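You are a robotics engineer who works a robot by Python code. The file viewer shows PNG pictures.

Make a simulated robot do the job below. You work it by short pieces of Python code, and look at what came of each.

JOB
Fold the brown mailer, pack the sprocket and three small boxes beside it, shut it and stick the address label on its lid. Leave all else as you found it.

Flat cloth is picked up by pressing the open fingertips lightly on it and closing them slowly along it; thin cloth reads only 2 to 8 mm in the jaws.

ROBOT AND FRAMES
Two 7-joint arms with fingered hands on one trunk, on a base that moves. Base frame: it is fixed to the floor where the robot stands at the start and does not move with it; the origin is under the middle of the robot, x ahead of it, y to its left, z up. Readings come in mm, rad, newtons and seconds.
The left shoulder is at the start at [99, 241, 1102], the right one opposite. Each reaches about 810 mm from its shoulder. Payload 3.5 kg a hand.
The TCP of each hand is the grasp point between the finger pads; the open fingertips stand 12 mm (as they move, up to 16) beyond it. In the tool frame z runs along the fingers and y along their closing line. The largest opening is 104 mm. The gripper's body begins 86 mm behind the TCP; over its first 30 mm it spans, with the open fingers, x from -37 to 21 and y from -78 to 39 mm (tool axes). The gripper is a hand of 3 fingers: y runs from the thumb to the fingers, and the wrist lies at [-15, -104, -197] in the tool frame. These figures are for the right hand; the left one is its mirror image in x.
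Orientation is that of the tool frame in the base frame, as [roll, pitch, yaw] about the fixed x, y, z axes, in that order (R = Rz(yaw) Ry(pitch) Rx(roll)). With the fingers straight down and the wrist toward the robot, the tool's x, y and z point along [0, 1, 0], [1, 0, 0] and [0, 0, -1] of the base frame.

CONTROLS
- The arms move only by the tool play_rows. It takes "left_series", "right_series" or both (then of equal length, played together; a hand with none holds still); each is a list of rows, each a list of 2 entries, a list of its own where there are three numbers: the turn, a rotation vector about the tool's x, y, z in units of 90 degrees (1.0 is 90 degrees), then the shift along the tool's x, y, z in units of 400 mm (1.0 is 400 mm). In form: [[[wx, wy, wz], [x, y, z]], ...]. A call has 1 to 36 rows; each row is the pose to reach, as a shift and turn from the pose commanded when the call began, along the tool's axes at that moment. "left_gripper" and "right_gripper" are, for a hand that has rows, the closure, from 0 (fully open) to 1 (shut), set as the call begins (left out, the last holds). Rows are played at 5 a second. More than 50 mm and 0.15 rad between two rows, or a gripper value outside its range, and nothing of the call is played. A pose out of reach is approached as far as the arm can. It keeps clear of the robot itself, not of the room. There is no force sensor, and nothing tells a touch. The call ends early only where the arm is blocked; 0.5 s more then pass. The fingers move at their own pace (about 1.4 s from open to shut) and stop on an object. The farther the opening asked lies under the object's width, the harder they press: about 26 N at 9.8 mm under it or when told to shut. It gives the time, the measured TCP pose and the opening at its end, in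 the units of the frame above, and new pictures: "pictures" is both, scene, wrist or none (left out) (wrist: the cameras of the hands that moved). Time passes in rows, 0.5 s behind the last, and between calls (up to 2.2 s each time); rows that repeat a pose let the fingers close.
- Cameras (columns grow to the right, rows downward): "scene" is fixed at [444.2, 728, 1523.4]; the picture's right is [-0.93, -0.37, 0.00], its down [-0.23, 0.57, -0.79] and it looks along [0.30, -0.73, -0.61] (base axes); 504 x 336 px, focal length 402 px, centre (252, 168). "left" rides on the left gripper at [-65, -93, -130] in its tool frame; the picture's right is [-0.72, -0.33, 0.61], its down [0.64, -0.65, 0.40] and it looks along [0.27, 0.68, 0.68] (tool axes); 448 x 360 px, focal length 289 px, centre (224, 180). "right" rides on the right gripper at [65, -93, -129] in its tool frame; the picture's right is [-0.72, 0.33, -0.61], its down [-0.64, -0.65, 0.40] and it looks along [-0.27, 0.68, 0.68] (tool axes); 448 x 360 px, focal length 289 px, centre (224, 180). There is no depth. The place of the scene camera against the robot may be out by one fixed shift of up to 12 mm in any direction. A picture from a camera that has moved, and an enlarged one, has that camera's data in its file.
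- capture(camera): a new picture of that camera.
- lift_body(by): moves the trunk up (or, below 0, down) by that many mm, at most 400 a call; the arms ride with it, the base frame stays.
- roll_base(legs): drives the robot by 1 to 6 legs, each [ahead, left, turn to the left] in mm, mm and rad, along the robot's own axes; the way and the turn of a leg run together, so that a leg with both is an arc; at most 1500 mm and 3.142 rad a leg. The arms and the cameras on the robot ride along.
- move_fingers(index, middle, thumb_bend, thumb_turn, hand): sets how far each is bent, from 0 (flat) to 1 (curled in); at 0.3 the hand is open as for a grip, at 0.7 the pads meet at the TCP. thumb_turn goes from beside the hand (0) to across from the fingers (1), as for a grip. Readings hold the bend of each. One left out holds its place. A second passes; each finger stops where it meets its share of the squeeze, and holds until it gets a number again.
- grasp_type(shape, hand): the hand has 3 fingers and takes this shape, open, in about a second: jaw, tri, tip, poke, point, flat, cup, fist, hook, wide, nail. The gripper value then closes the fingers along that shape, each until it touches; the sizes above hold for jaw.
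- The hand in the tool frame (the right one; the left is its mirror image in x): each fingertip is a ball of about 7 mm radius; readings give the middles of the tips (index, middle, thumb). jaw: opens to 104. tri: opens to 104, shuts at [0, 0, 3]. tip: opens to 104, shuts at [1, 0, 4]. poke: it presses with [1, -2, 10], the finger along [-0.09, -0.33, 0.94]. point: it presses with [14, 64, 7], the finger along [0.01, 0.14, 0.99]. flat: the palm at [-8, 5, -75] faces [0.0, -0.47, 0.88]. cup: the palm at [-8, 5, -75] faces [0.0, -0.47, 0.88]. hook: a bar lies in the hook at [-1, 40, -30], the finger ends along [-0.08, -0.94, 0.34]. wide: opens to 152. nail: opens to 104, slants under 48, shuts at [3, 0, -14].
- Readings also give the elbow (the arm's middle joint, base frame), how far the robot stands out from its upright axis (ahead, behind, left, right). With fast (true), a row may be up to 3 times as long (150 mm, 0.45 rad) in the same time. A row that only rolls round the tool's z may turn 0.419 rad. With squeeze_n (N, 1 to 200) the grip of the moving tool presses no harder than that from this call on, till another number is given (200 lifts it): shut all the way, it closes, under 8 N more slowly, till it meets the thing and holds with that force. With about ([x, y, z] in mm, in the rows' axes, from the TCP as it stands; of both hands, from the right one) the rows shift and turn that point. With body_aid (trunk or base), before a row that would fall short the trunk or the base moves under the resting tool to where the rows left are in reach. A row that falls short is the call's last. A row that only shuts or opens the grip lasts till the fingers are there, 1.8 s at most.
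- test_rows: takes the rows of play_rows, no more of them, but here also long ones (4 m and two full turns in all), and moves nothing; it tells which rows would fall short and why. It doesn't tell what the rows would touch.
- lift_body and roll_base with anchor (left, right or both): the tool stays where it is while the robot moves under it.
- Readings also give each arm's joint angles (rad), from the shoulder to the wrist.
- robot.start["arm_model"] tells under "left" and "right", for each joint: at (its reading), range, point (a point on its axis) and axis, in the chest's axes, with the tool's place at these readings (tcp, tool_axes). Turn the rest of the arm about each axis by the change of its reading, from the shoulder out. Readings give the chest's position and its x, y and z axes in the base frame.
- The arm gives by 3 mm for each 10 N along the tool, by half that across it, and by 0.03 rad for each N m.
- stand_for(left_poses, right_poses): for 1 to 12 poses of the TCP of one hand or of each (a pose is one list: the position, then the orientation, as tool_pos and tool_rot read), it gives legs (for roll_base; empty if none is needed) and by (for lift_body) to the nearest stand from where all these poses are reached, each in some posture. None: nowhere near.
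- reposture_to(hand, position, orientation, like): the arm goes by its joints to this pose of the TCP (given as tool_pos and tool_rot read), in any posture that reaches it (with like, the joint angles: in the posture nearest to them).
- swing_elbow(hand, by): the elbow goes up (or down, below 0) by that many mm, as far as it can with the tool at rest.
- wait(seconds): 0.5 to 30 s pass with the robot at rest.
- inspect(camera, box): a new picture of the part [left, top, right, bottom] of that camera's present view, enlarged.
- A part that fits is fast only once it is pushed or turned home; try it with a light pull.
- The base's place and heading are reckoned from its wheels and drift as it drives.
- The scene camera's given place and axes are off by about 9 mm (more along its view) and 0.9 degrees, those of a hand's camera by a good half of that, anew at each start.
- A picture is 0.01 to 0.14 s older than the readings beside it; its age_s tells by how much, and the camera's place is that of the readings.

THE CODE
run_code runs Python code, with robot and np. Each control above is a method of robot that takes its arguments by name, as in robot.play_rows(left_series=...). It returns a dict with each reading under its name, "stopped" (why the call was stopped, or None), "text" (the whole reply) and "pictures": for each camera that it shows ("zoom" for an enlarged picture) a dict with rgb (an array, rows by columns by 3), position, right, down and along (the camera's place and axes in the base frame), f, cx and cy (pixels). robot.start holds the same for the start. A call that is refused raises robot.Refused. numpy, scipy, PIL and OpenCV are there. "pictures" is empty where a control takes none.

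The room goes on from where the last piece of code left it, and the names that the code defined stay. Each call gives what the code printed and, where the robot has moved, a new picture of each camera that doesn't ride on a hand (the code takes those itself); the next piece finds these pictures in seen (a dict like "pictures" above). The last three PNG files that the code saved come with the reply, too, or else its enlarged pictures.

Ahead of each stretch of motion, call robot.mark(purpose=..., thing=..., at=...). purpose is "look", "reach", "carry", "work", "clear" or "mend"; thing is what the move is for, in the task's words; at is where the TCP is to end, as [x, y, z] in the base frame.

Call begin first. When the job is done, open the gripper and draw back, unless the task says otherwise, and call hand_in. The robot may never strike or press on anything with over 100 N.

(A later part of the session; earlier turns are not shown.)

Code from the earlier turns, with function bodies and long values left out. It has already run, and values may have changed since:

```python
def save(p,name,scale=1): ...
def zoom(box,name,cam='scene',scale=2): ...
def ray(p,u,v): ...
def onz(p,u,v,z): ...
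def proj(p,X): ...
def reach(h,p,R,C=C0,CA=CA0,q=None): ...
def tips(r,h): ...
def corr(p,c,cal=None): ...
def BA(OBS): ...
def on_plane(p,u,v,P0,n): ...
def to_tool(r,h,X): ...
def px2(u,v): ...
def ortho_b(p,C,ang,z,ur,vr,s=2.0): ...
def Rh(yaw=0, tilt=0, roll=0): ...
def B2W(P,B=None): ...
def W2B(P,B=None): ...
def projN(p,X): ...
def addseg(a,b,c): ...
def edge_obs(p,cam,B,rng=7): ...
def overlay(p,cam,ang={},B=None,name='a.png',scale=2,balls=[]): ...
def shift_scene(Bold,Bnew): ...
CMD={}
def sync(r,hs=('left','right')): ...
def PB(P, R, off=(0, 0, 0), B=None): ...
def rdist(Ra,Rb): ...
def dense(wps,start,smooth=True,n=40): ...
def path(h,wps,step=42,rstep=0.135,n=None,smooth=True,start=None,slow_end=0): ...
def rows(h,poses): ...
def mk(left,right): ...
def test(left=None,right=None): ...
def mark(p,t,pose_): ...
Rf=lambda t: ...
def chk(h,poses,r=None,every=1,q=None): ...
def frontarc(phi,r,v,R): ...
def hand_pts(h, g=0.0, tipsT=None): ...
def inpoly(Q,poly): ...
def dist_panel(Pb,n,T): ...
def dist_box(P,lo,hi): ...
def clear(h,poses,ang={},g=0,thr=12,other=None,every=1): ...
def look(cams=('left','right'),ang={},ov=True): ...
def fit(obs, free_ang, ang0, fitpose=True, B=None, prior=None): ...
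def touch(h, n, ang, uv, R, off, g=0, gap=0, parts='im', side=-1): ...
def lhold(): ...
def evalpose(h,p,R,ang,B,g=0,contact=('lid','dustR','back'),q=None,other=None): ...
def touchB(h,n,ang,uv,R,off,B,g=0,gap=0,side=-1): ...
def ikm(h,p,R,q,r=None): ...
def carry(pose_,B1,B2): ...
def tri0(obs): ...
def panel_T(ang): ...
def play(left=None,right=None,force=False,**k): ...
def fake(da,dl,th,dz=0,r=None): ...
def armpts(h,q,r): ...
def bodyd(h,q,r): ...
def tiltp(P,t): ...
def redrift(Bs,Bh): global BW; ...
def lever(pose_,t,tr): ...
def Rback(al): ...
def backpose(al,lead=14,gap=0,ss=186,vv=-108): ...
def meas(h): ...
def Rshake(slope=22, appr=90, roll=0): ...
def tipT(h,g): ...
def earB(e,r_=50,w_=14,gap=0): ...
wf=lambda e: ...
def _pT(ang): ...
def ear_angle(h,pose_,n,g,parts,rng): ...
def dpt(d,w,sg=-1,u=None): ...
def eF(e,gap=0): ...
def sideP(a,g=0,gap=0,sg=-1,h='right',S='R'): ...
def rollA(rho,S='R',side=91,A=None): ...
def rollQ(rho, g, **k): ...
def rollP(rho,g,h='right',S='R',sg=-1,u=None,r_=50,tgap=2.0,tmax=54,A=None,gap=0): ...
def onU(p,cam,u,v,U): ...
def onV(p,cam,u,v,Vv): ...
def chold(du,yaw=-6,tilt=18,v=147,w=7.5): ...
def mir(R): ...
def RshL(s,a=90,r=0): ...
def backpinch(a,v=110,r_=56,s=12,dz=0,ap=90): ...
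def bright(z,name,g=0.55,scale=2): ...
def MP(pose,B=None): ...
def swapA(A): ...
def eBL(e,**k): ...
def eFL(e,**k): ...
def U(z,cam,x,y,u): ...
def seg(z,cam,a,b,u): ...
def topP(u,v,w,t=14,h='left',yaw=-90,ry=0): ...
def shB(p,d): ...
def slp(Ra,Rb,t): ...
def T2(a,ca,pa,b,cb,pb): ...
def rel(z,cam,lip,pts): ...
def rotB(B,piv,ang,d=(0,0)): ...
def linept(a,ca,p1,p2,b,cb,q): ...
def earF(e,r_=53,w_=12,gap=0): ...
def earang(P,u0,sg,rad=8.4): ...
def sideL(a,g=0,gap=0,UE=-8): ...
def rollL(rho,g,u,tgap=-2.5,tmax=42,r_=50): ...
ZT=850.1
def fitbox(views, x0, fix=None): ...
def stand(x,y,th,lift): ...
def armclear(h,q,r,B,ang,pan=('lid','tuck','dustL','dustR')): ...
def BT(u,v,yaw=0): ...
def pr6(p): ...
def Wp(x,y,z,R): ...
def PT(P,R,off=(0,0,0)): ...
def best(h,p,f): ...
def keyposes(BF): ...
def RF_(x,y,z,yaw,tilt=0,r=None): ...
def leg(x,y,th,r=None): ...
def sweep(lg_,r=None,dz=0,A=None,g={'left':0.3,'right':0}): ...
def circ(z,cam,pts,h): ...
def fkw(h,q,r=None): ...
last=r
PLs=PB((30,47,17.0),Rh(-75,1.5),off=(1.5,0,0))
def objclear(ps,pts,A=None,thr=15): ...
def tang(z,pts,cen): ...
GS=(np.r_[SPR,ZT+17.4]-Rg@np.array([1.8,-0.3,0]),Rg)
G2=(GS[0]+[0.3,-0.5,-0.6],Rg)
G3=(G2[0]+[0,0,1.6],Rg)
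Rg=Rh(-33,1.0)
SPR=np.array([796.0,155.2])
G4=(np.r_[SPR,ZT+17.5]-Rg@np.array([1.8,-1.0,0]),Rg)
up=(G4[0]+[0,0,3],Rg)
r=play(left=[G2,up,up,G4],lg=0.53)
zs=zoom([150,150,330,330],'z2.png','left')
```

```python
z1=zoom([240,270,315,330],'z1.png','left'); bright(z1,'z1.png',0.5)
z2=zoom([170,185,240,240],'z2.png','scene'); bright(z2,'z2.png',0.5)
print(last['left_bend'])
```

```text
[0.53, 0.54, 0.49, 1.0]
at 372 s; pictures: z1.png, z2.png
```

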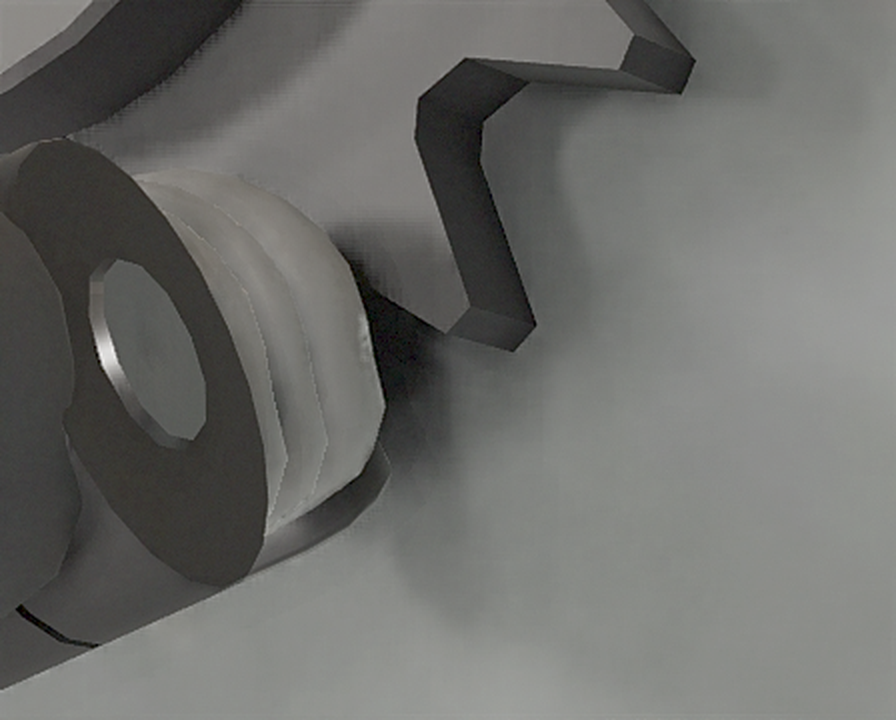

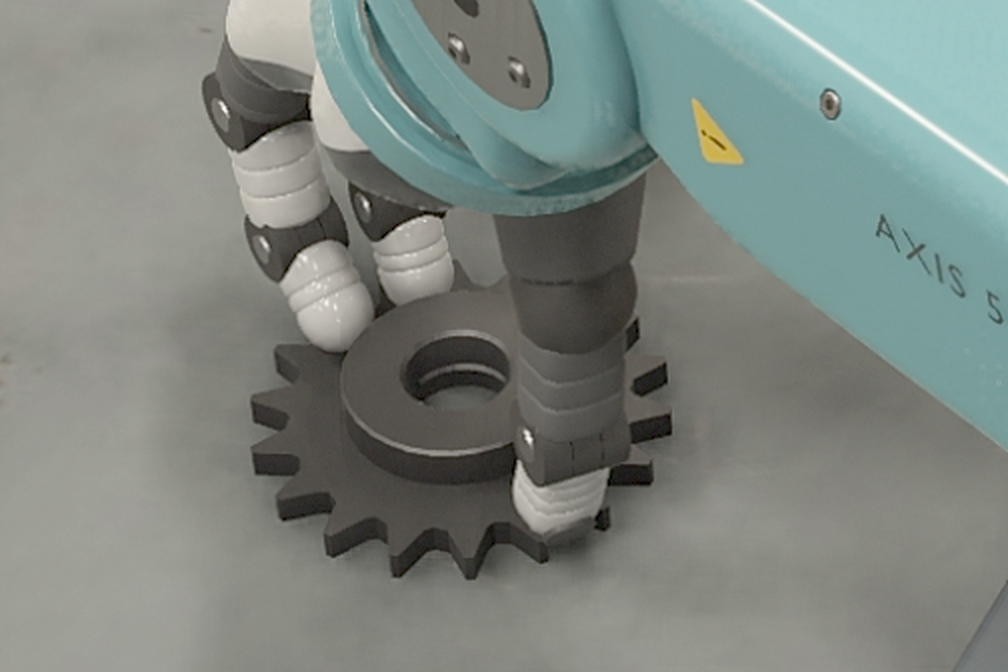

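```python
up=(G4[0]+[0,0,4],Rg); up2=(up[0]+Rg@[0,3.0,0],Rg)
r=play(left=[up,up,up2]); print(tips(r,'left')-np.r_[SPR,ZT], np.array(r['left_tool_pos'])-up2[0],r['left_fingertips'],r['clock'])
zs=zoom([150,150,330,330],'z1.png','left'); bright(zs,'z1.png',0.6)
z2=zoom([170,185,240,240],'z2.png','scene'); bright(z2,'z2.png',0.5)
```

```text
left n 3 tcpB [135.21 238.    19.1 ] errB [ 0.22 -0.05  0.23] rot err 0.003 open 48.8 tipsB [[154.5, 212.7, 15.9], [166.8, 225.8, 15.8], [110.3, 260.1, 15.3]] q [0.922, 0.506, -0.981, 1.229, 1.012, -0.852, -0.14]
[[ 25.85 -25.46  18.65]
 [ 35.78 -10.44  18.47]
 [-25.69  13.95  18.01]] [ 0.23 -0.01  0.23] [[-5.5, 31.3, 3.7], [12.5, 31.4, 3.9], [-0.7, -33.4, 3.2]] 372.9
at 373 s; pictures: scene, z1.png, z2.png
```

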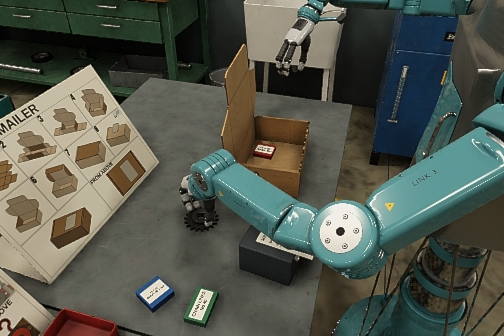

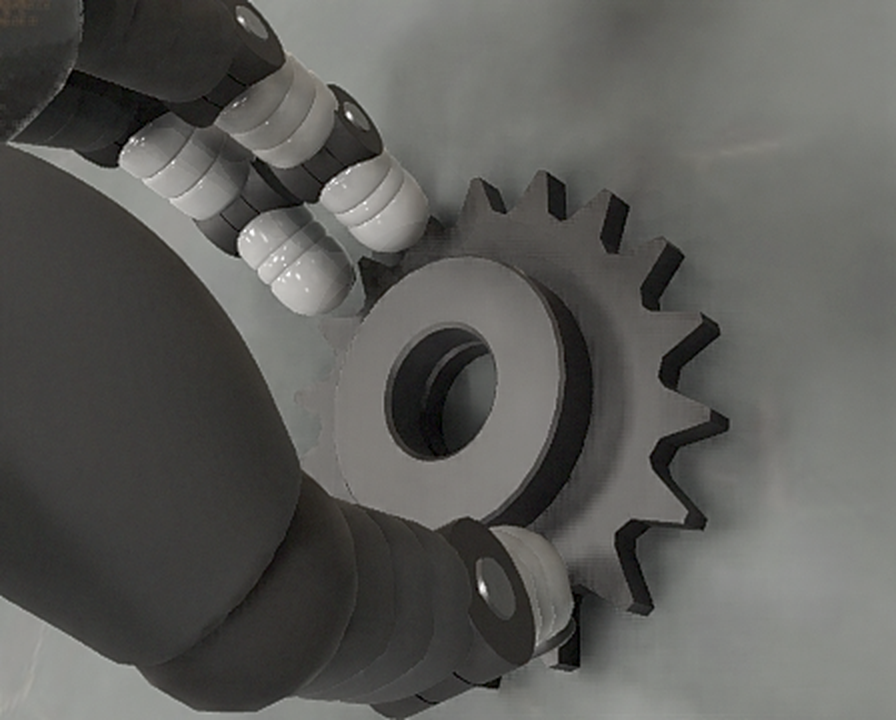

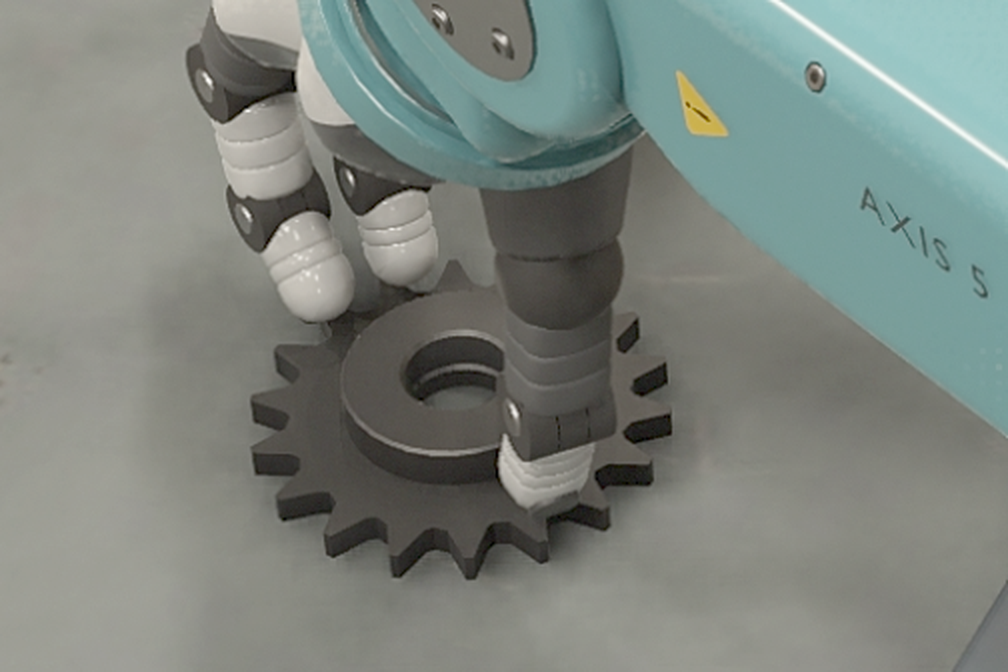

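```python
h5=[(468,256),(535,282),(563,380),(545,465),(385,295),(348,345),(336,420),(500,513)]
t5=[(476,177),(542,171),(605,189),(660,237),(701,314),(712,409),(686,514),(629,602),(551,662),(296,397)]
cx,e=circ(zs,'left',h5,15.5); ct,e2=circ(zs,'left',t5,6.2); print(cx,e,ct,e2)
SPR=(cx[:2]+ct[:2])/2; p,R=meas('left'); print('hub in tool',(np.r_[SPR,ZT+14]-p)@R)
G5=(np.r_[SPR,ZT+17.6]-Rg@np.array([1.8,-0.5,0]),Rg); print(G5[0]-up2[0])
r=play(left=[(G5[0]+[0,0,2],Rg),G5]); print(tips(r,'left')-np.r_[SPR,ZT], np.array(r['left_tool_pos'])-G5[0])
r=play(left=[G5]*4,lg=1,squeeze_n=12); t_=tips(r,'left')-np.r_[SPR,ZT]; print(t_,np.linalg.norm(t_[:,:2],axis=1), np.array(r['left_tool_pos'])-G5[0],r['left_fingertips'],r['clock'])
zs=zoom([150,150,330,330],'z1.png','left'); bright(zs,'z1.png',0.6)
z2=zoom([170,185,240,240],'z2.png','scene'); bright(z2,'z2.png',0.5)
```

```text
[795.78 152.94  21.82] 0.5935000164375168 [796.44 152.68  39.8 ] 0.28269109483559873
hub in tool [-0.28 -2.94  7.75]
[-2.83 -0.49 -3.96]
left n 2 tcpB [132.23 237.8   15.9 ] errB [ 0.11 -0.25  0.99] rot err 0.003 open 48.6 tipsB [[149.8, 211.0, 12.5], [163.8, 225.6, 12.6], [107.6, 259.8, 12.4]] q [0.913, 0.508, -0.983, 1.237, 1.002, -0.846, -0.133]
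[[ 21.39 -25.45  15.17]
 [ 32.77  -8.75  15.3 ]
 [-28.39  15.57  15.08]] [ 0.15 -0.23  0.99]
left n 4 tcpB [132.77 236.79  16.5 ] errB [ 0.65 -1.25  1.59] rot err 0.005 open 36.1 tipsB [[145.8, 215.9, 13.1], [158.8, 228.3, 13.2], [112.7, 256.4, 12.5]] q [0.913, 0.506, -0.983, 1.234, 1.004, -0.846, -0.134]
[[ 16.65 -21.29  15.81]
 [ 27.39  -6.93  15.95]
 [-22.76  13.06  15.21]] [27.03 28.25 26.24] [ 0.85 -1.13  1.59] [[-6.4, 23.7, 3.8], [11.5, 24.8, 3.7], [0.7, -28.1, 3.5]] 374.9
at 375 s; pictures: scene, z1.png, z2.png
```

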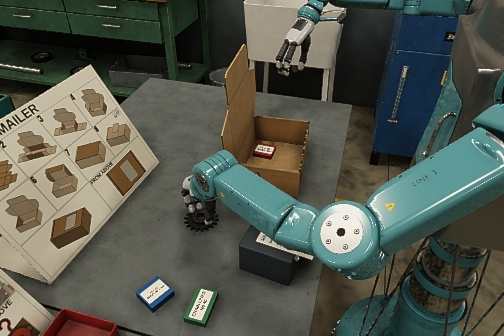

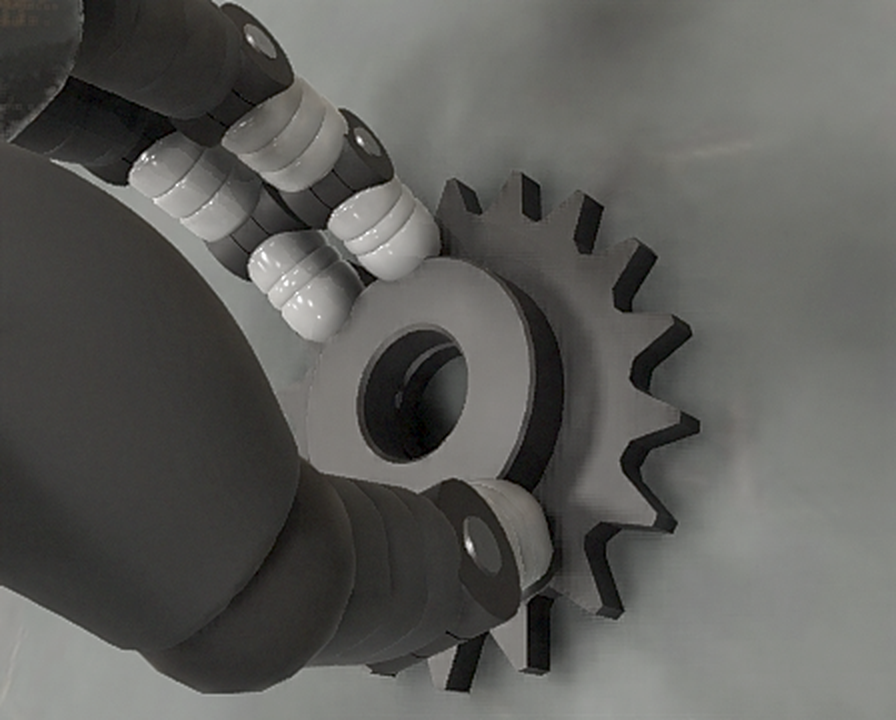

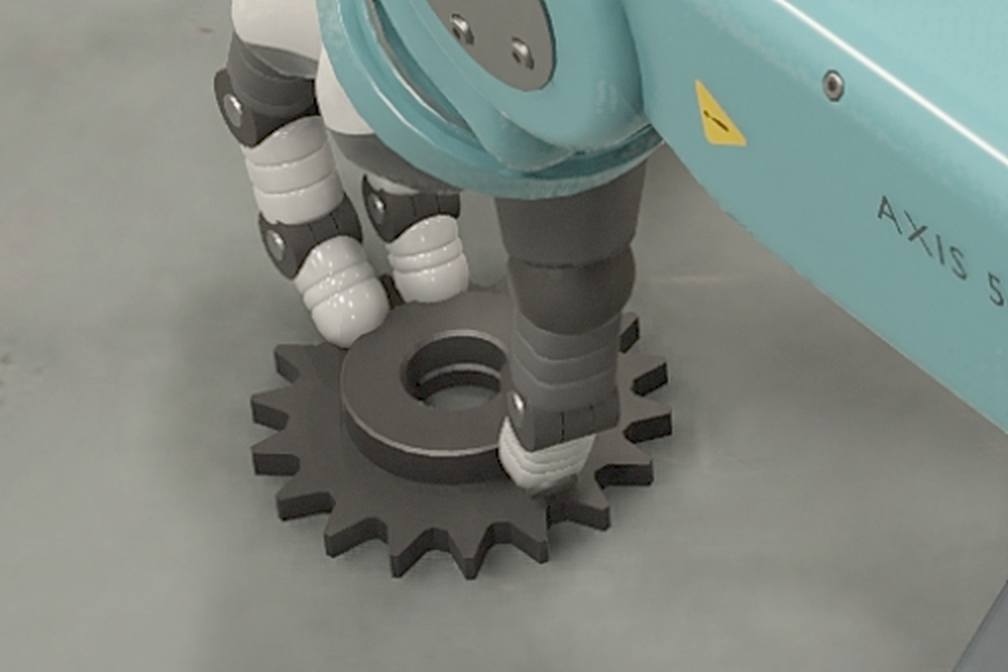

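```python
mark('carry','sprocket',PLs)
ps=[(G5[0]+[0,0,d],Rg) for d in (2,5,8,11,11,11)]
r=play(left=ps); print(np.array(r['left_tool_pos'])-ps[-1][0],r['left_fingertips'],r['clock'])
zs=zoom([150,150,330,330],'z1.png','left'); bright(zs,'z1.png',0.6)
z2=zoom([170,185,240,240],'z2.png','scene'); bright(z2,'z2.png',0.5)
```

```text
left n 6 tcpB [131.86 237.96  25.4 ] errB [-0.27 -0.08 -0.51] rot err 0.003 open 8.6 tipsB [[135.9, 225.9, 22.2], [147.7, 238.1, 22.1], [123.4, 245.2, 22.3]] q [0.923, 0.518, -0.977, 1.262, 1.002, -0.871, -0.119]
[-0.25 -0.13 -0.51] [[-6.1, 11.1, 3.4], [10.9, 11.5, 3.5], [-0.4, -11.2, 2.9]] 376.6
at 377 s; pictures: scene, z1.png, z2.png
```

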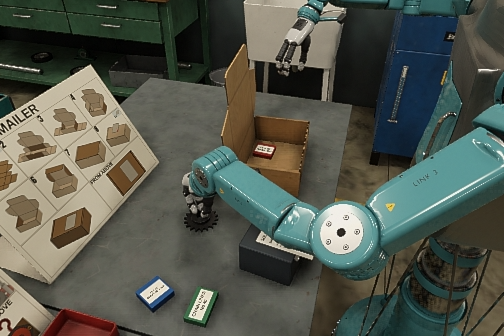

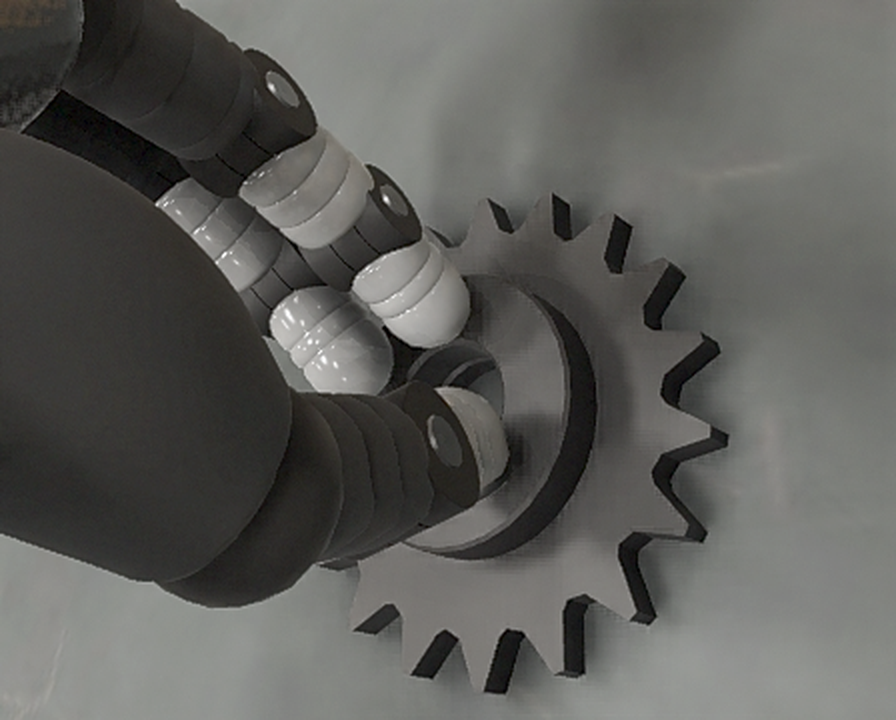

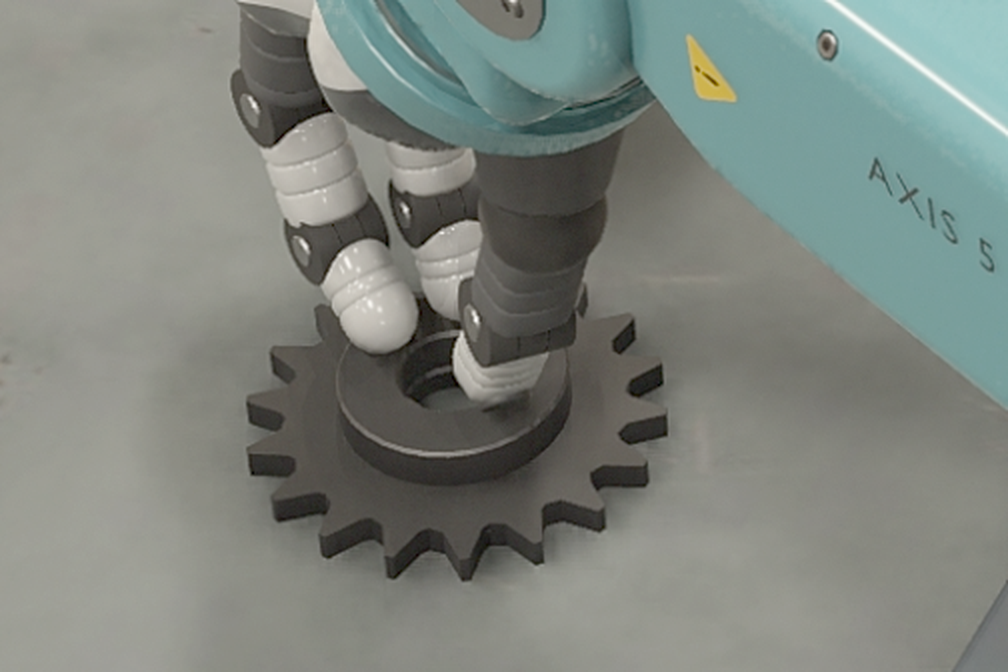

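```python
mark('mend','sprocket',G5)
r=play(left=[(CMD['left'][0]+[0,0,6],Rg)],lg=0.6)
r=robot.grasp_type(shape='nail',hand='left'); last=r; print(r['left_fingertips'],r['left_opening'],r['left_bend'])
r=play(left=[CMD['left']],lg=1-48/104); print(r['left_fingertips'],r['left_opening'],r['left_bend'])
zs=zoom([150,130,330,330],'z1.png','left'); bright(zs,'z1.png',0.6)
z2=zoom([165,170,245,240],'z2.png','scene'); bright(z2,'z2.png',0.5)
```

```text
left n 1 tcpB [131.9  237.04  31.8 ] errB [-0.22 -1.   -0.11] rot err 0.005 open 34.7 tipsB [[147.8, 214.7, 28.9], [158.9, 226.7, 28.6], [111.9, 255.1, 28.5]] q [0.927, 0.524, -0.974, 1.279, 1.0, -0.885, -0.108]
[[0.4, 58.5, 1.6], [9.5, -2.8, -42.5], [-0.1, -58.3, 2.2]] 91.6 [0.31, 0.91, 0.35, 0.98]
left n 1 tcpB [131.92 237.14  31.7 ] errB [-0.2  -0.9  -0.21] rot err 0.003 open 48.0 tipsB [[154.2, 215.7, 46.6], [134.2, 246.6, 78.5], [108.2, 257.6, 44.8]] q [0.929, 0.524, -0.974, 1.279, 1.002, -0.883, -0.108]
[[-0.6, 31.2, -14.4], [8.5, -3.9, -46.9], [-1.1, -31.0, -13.6]] 48.0 [0.6, 0.93, 0.39, 1.0]
at 381 s; pictures: scene, z1.png, z2.png
```

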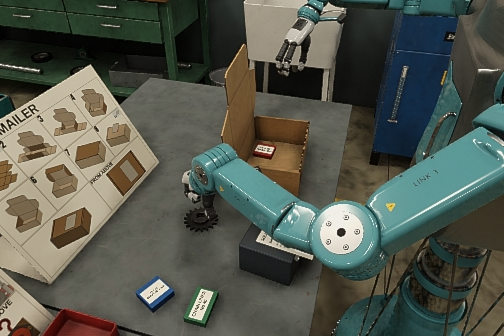

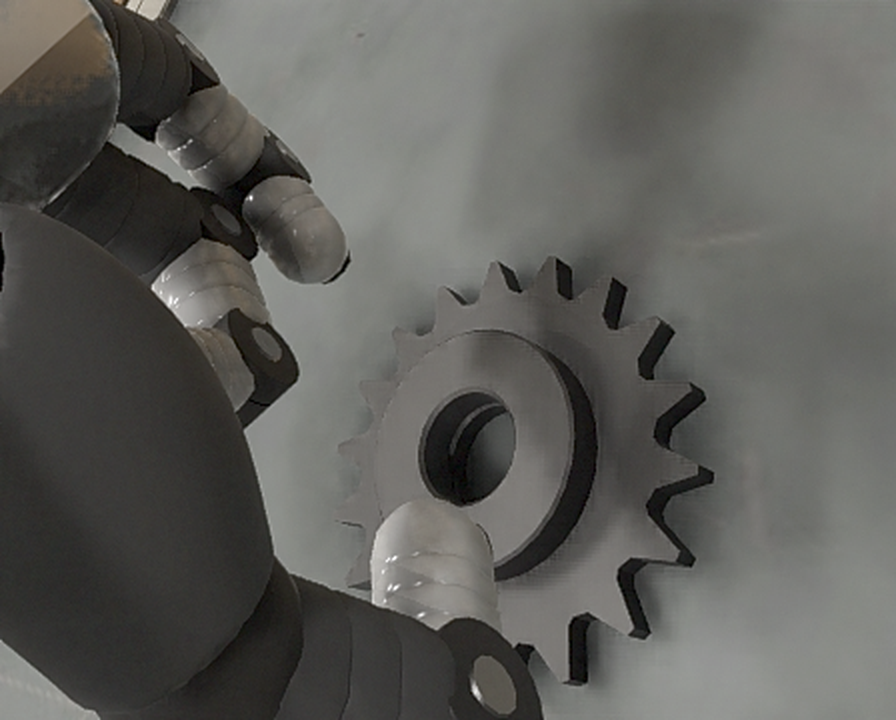

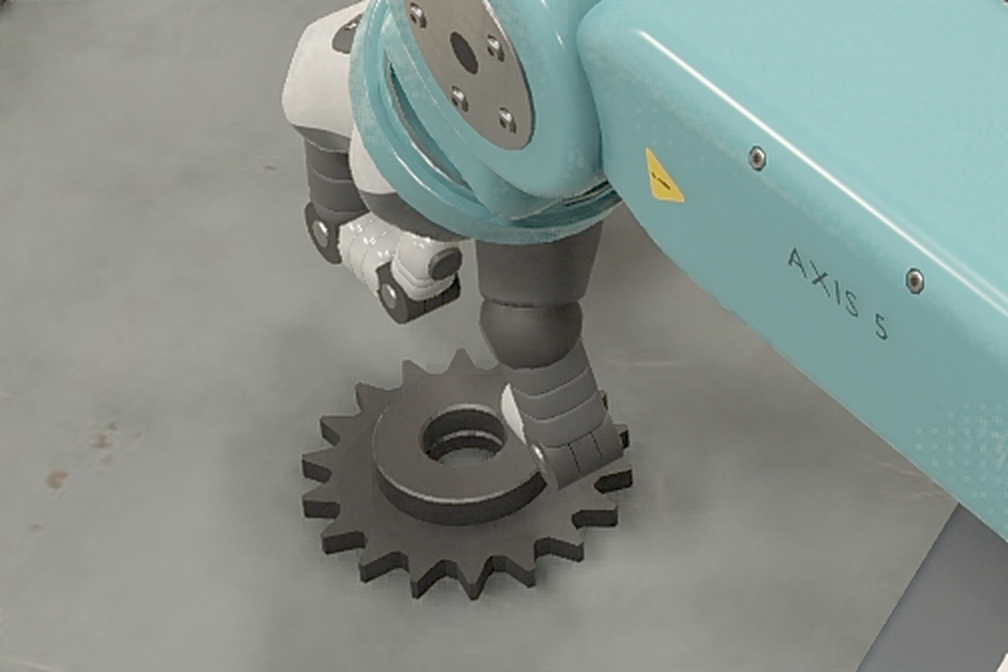

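```python
z1=zoom([185,160,245,220],'z1.png','left'); bright(z1,'z1.png',0.6)
z2=zoom([215,255,300,345],'z2.png','left'); bright(z2,'z2.png',0.6)
z3=robot.capture(camera='right')['pictures']['right']; save(z3,'z3.png',2)
p,R=meas('left')
for z in (z1,z2):
    c=corr(z,'left'); print([(2*proj(c,p+R@np.array(t))).round() for t in last['left_fingertips']], 7*c['f']*2/((p+R@np.array(last['left_fingertips'][0])-c['position'])@c['along']))
```

```text
[array([276., 426.]), array([-177.,  868.]), array([ 713., 1459.])] 131.0456844688152
[array([  -7., -476.]), array([-309., -181.]), array([285., 212.])] 87.35875426895196
at 381 s; pictures: z1.png, z2.png, z3.png
```

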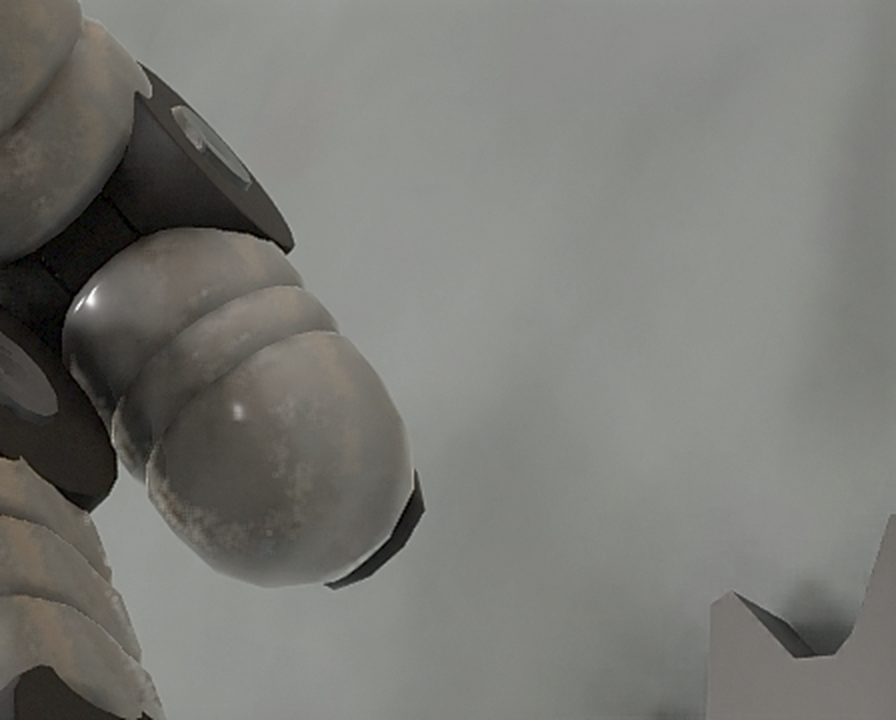

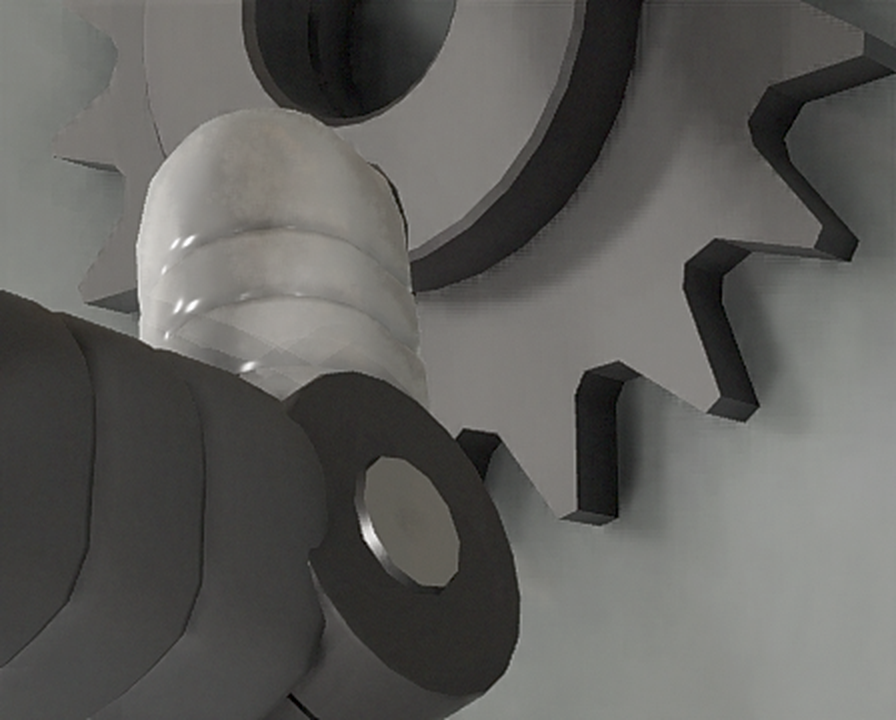

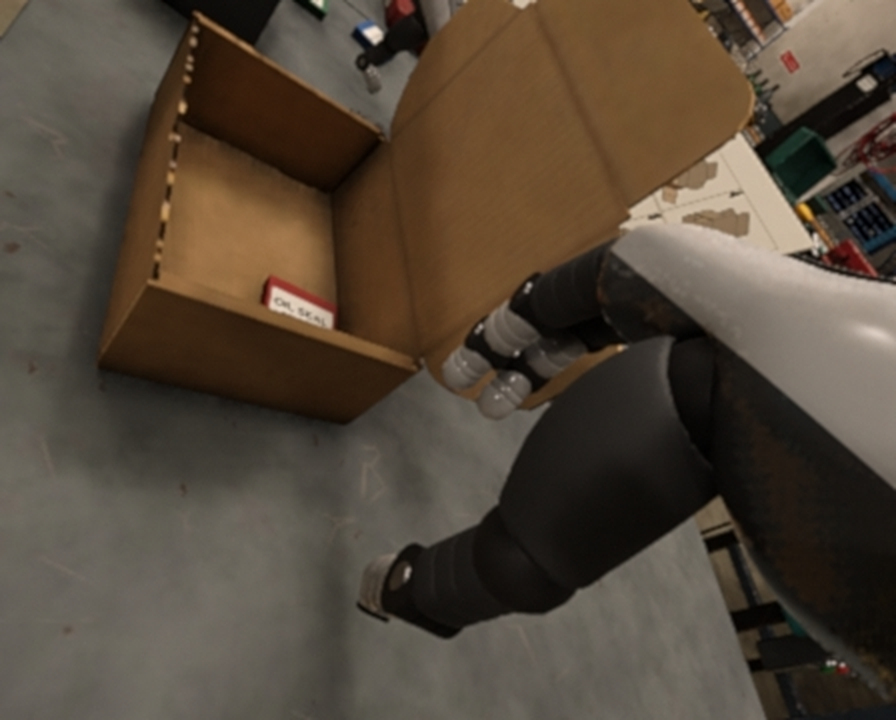

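```python
def tool_x(z,px,py,x,cam='left',h='left'):
    p,R=meas(h); o,d=ray(corr(z,cam),px/2,py/2); o=(o-p)@R; d=d@R; return o+d*(x-o[0])/d[0]
print('idx pin',tool_x(z1,212,146,-0.6-9),'ball',tool_x(z1,281,455,-0.6),'nail',tool_x(z1,392,556,-0.6),tool_x(z1,424,510,-0.6-3.5),tool_x(z1,335,590,-0.6+3.5))
print('th pin',tool_x(z2,410,523,-1.1-10),'ball',tool_x(z2,272,240,-1.1),'nail',tool_x(z2,395,190,-1.1-3.5))
print('mid pin',tool_x(zs,267,345,8.5-9),tool_x(zs,227,218,8.5-9))
h6=[(490,330),(545,358),(572,440),(550,520),(420,358),(386,405),(374,465),(510,558)]
t6=[(495,262),(552,257),(611,278),(657,316),(692,383),(699,469),(679,559),(630,630),(565,680),(339,447),(360,383),(394,329),(441,287)]
cx,e=circ(zs,'left',h6,15); ct,e2=circ(zs,'left',t6,5.7); print(cx,e,ct,e2)
```

```text
idx pin [ -9.6   38.08 -25.72] ball [ -0.6   28.62 -15.06] nail [-0.6  24.48 -7.96] [-4.1  24.22 -9.25] [ 2.9  24.58 -8.84]
th pin [-11.1  -57.16 -31.88] ball [ -1.1  -33.37 -16.38] nail [ -4.6  -30.06  -5.32]
mid pin [ -0.5   -2.9  -36.51] [ -0.5   24.01 -36.  ]
[796.44 154.34  21.77] 0.36273085486357814 [796.61 154.06  39.88] 0.33043799960283593
at 381 s; pictures: none, as the robot has not moved
```

```python
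Rg=Rh(-33,0); SPR=(cx[:2]+ct[:2])/2+1.5*Rg[:2,1]
G6=(np.r_[SPR,ZT-0.8]-Rg@np.array([-0.5,0,0]),Rg); print(G6[0]-CMD['left'][0])
mark('mend','sprocket',G6)
r=play(left=[(G6[0]+[0,0,d],Rg) for d in (22,13,7,3,0)]); t_=tips(r,'left')-np.r_[SPR,ZT]; print(t_,np.array(r['left_tool_pos'])-G6[0],r['left_fingertips'])
zs=zoom([150,130,330,330],'z1.png','left'); bright(zs,'z1.png',0.6)
z2=zoom([165,170,245,240],'z2.png','scene'); bright(z2,'z2.png',0.5)
```

```text
[  2.51   2.77 -35.41]
left n 5 tcpB [135.58 242.    -2.1 ] errB [0.53 1.63 1.4 ] rot err 0.005 open 48.0 tipsB [[158.0, 220.4, 12.4], [138.5, 251.0, 44.8], [111.6, 264.0, 12.4]] q [0.908, 0.473, -0.981, 1.147, 1.03, -0.822, -0.197]
[[ 26.27 -15.44  15.08]
 [  1.84  11.47  47.48]
 [-26.8   19.79  15.12]] [0.25 1.7  1.4 ] [[-0.6, 31.2, -14.4], [8.5, -3.9, -46.9], [-0.2, -32.5, -14.6]]
at 382 s; pictures: scene, z1.png, z2.png
```

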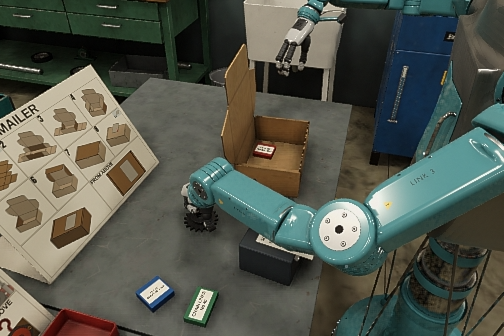

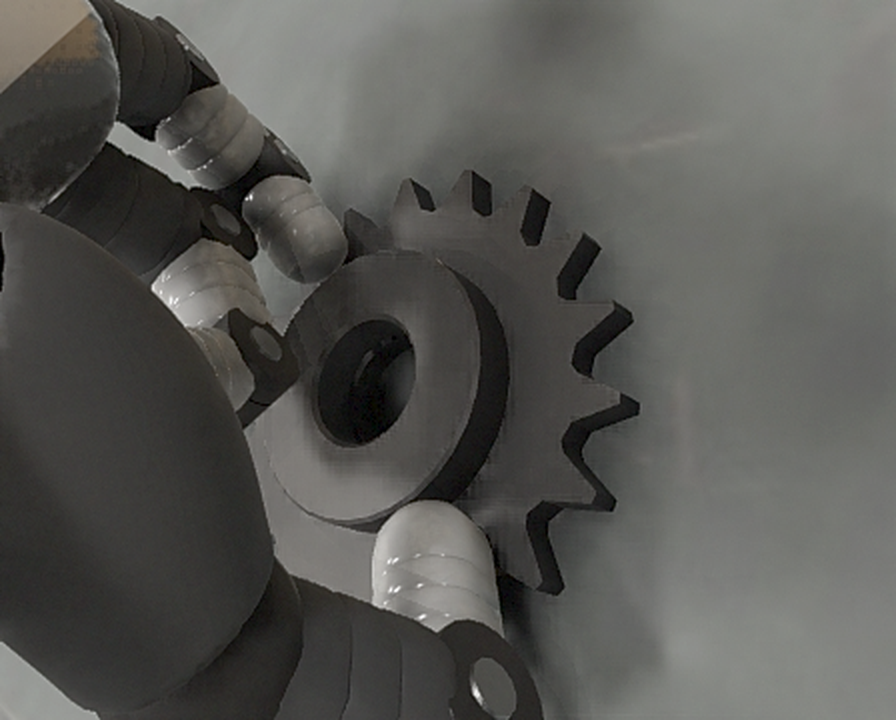

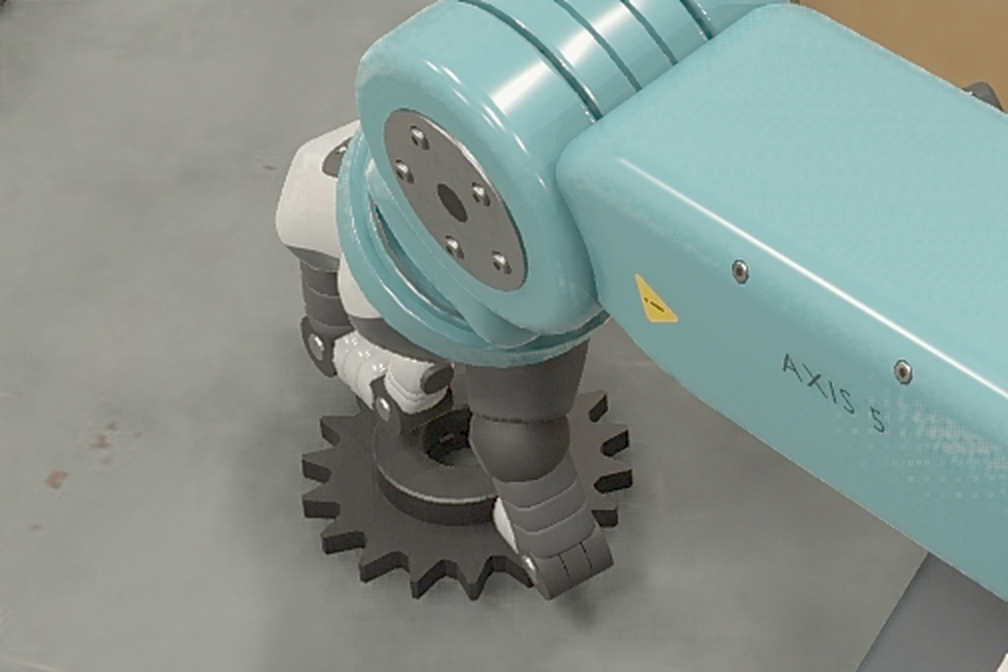

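```python
h7=[(400,251),(450,272),(479,350),(468,420),(430,485),(350,521),(290,495),(272,455),(310,298)]
cx,e=circ(zs,'left',h7,15.1); c=corr(zs,'left')
bi=onz(c,310/2,248/2,ZT+15.1)[:2]; bt=onz(c,432/2,560/2,ZT+15.1)[:2]
print(cx,e,(bi-cx[:2])@Rg[:2,:2],(bt-cx[:2])@Rg[:2,:2]); print((tips(last,'left')[[0,2],:2]-cx[:2])@Rg[:2,:2])
```

```text
[796.04 154.26  21.48] 0.3532536704417062 [ 0.52 30.3 ] [  0.97 -30.85]
[[  1.56  32.38]
 [  2.21 -31.32]]
at 382 s; pictures: none, as the robot has not moved
```

```python
r=play(left=[G6]*3,lg=1,squeeze_n=12); t_=tips(r,'left')-np.r_[SPR,ZT]; print(t_,np.array(r['left_tool_pos'])-G6[0],r['left_fingertips'])
zs=zoom([150,130,330,330],'z1.png','left'); bright(zs,'z1.png',0.6)
z2=zoom([165,170,245,240],'z2.png','scene'); bright(z2,'z2.png',0.5)
```

```text
left n 3 tcpB [136.16 241.19  -2.8 ] errB [1.1  0.83 0.7 ] rot err 0.005 open 39.4 tipsB [[153.7, 222.8, 10.9], [139.2, 249.9, 54.5], [115.3, 259.2, 12.2]] q [0.908, 0.473, -0.981, 1.147, 1.03, -0.82, -0.197]
[[ 21.62 -13.72  13.57]
 [  2.72  10.55  57.18]
 [-22.36  15.68  14.93]] [0.95 1.   0.7 ] [[-1.5, 25.4, -13.6], [8.4, -3.6, -57.3], [-1.0, -27.5, -15.1]]
at 384 s; pictures: scene, z1.png, z2.png
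```

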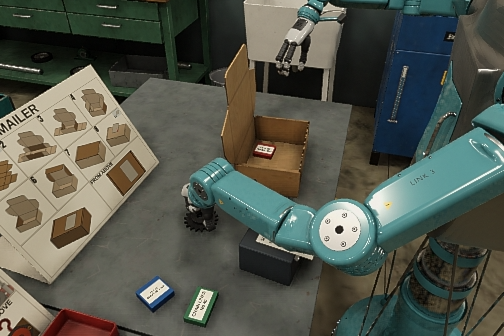

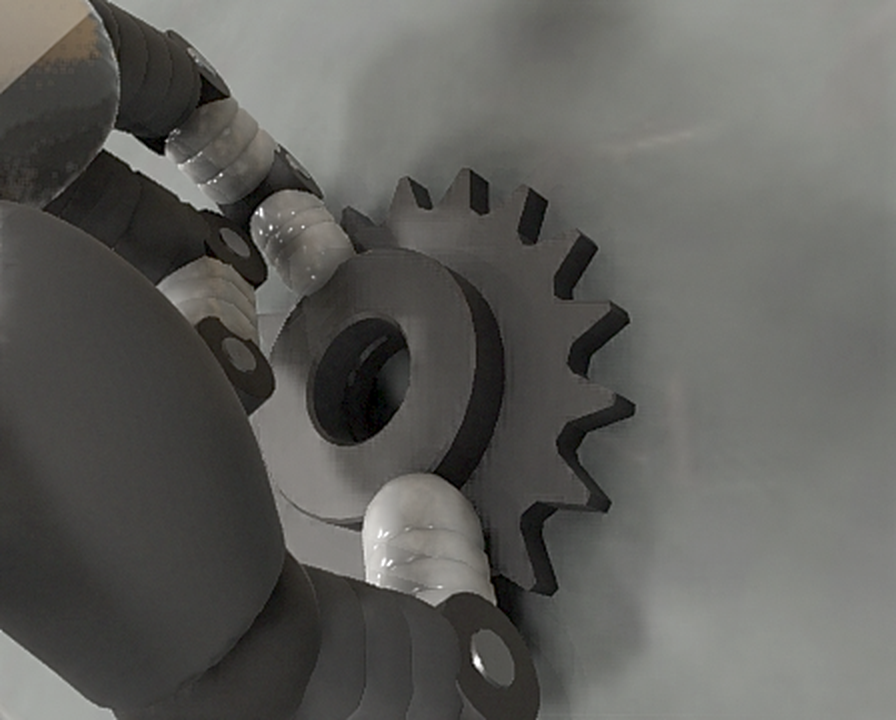

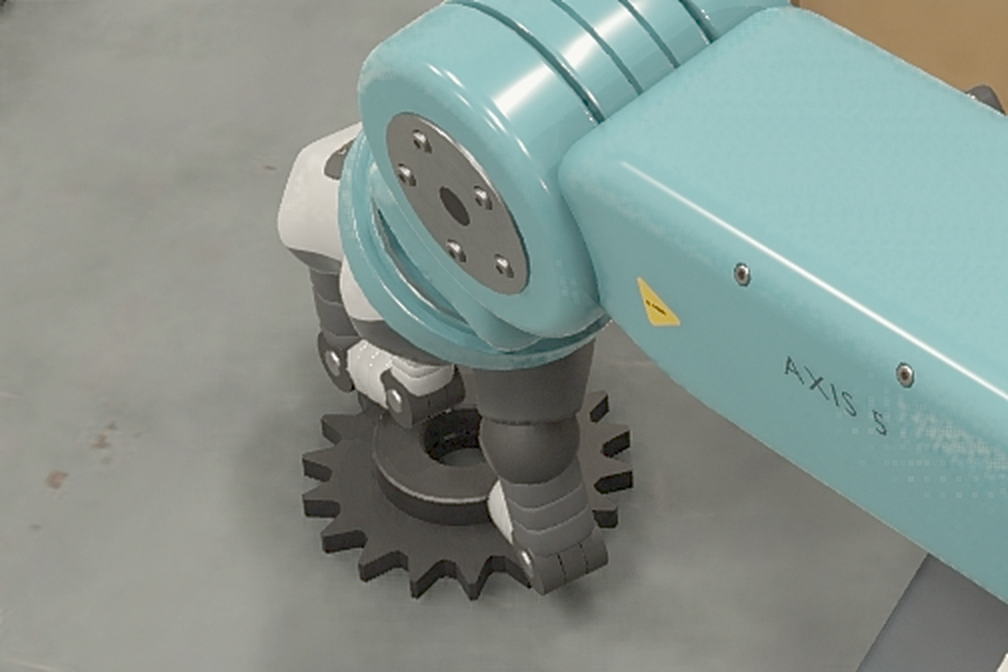

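```python
mark('carry','sprocket',PLs)
ps=[(G6[0]+[0,0,d],Rg) for d in (2,5,8,11,11)]
r=play(left=ps); print(np.array(r['left_tool_pos'])-ps[-1][0],r['left_fingertips'],r['clock'])
zs2=zoom([150,130,330,330],'z1.png','left'); bright(zs2,'z1.png',0.6)
z2=zoom([165,170,245,240],'z2.png','scene'); bright(z2,'z2.png',0.5)
```

```text
left n 5 tcpB [135.08 239.04   7.2 ] errB [ 0.02 -1.32 -0.3 ] rot err 0.005 open 37.3 tipsB [[152.7, 220.7, 20.9], [139.7, 247.2, 65.1], [114.2, 257.1, 22.2]] q [0.916, 0.485, -0.977, 1.182, 1.021, -0.846, -0.173]
[ 0.25 -1.3  -0.3 ] [[-1.5, 25.4, -13.6], [9.1, -2.0, -57.9], [-1.0, -27.5, -15.1]] 385.5
at 386 s; pictures: scene, z1.png, z2.png
```

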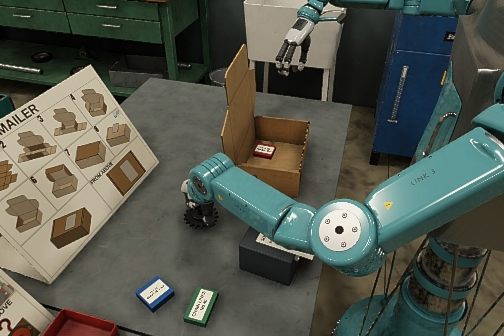

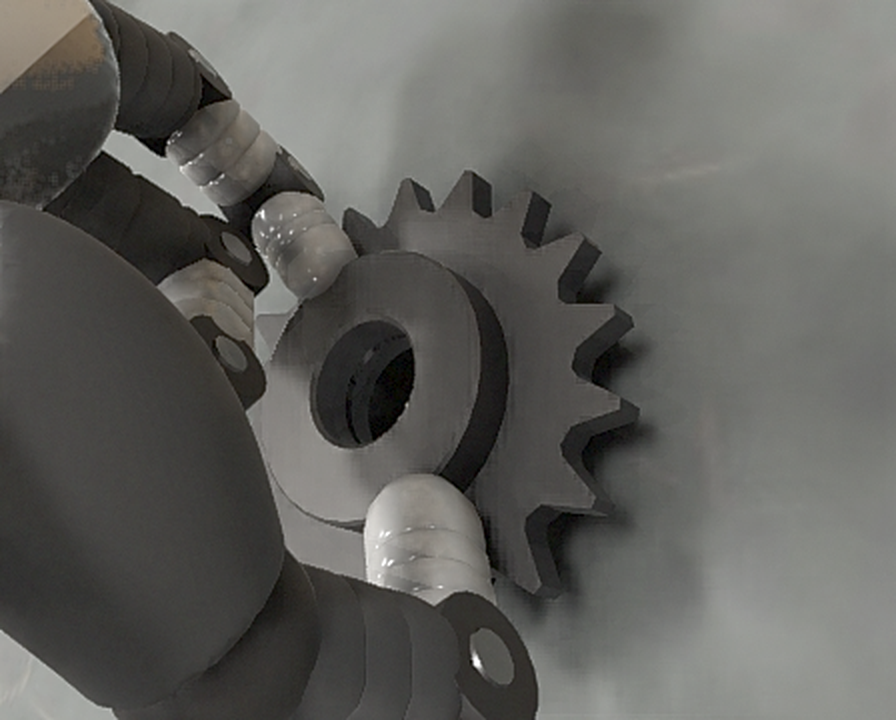

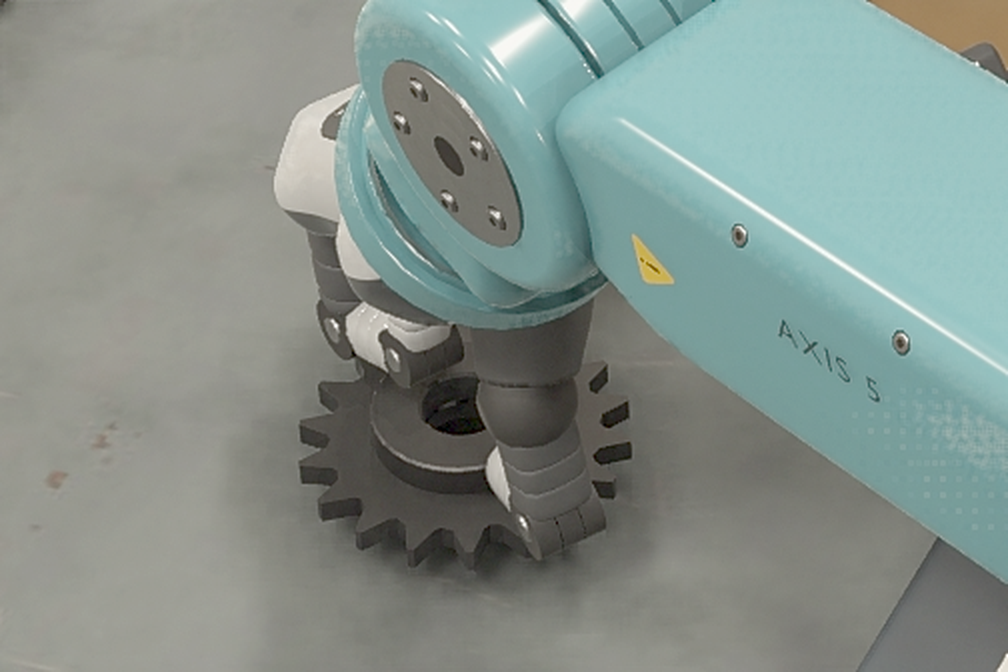

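```python
r=robot.wait(seconds=2); last=r; print(r['left_opening'],r['left_fingertips'])
zs3=zoom([150,130,330,330],'z1.png','left'); bright(zs3,'z1.png',0.6)
import cv2
def shiftpx(a,b,box):
    x0,y0,x1,y1=box; A=cv2.cvtColor(a['rgb'],cv2.COLOR_RGB2GRAY).astype('float32')[y0:y1,x0:x1]; B=cv2.cvtColor(b['rgb'],cv2.COLOR_RGB2GRAY).astype('float32')[y0:y1,x0:x1]
    w=cv2.createHanningWindow((x1-x0,y1-y0),cv2.CV_32F); return np.round(cv2.phaseCorrelate(cv2.GaussianBlur(A,(0,0),1),cv2.GaussianBlur(B,(0,0),1),w)[0],2)
for bx in ((140,140,260,240),(190,75,290,135),(260,120,330,270)): print(shiftpx(zs,zs2,bx),shiftpx(zs2,zs3,bx))
```

```text
37.2 [[-2.1, 25.8, -13.9], [9.1, -2.0, -57.9], [-1.0, -27.5, -15.1]]
[2.08 1.19] [ 1.18 -0.77]
[1.54 1.13] [ 1.79 -0.55]
[2.11 1.88] [ 0.87 -0.29]
at 388 s; pictures: scene, z1.png
```

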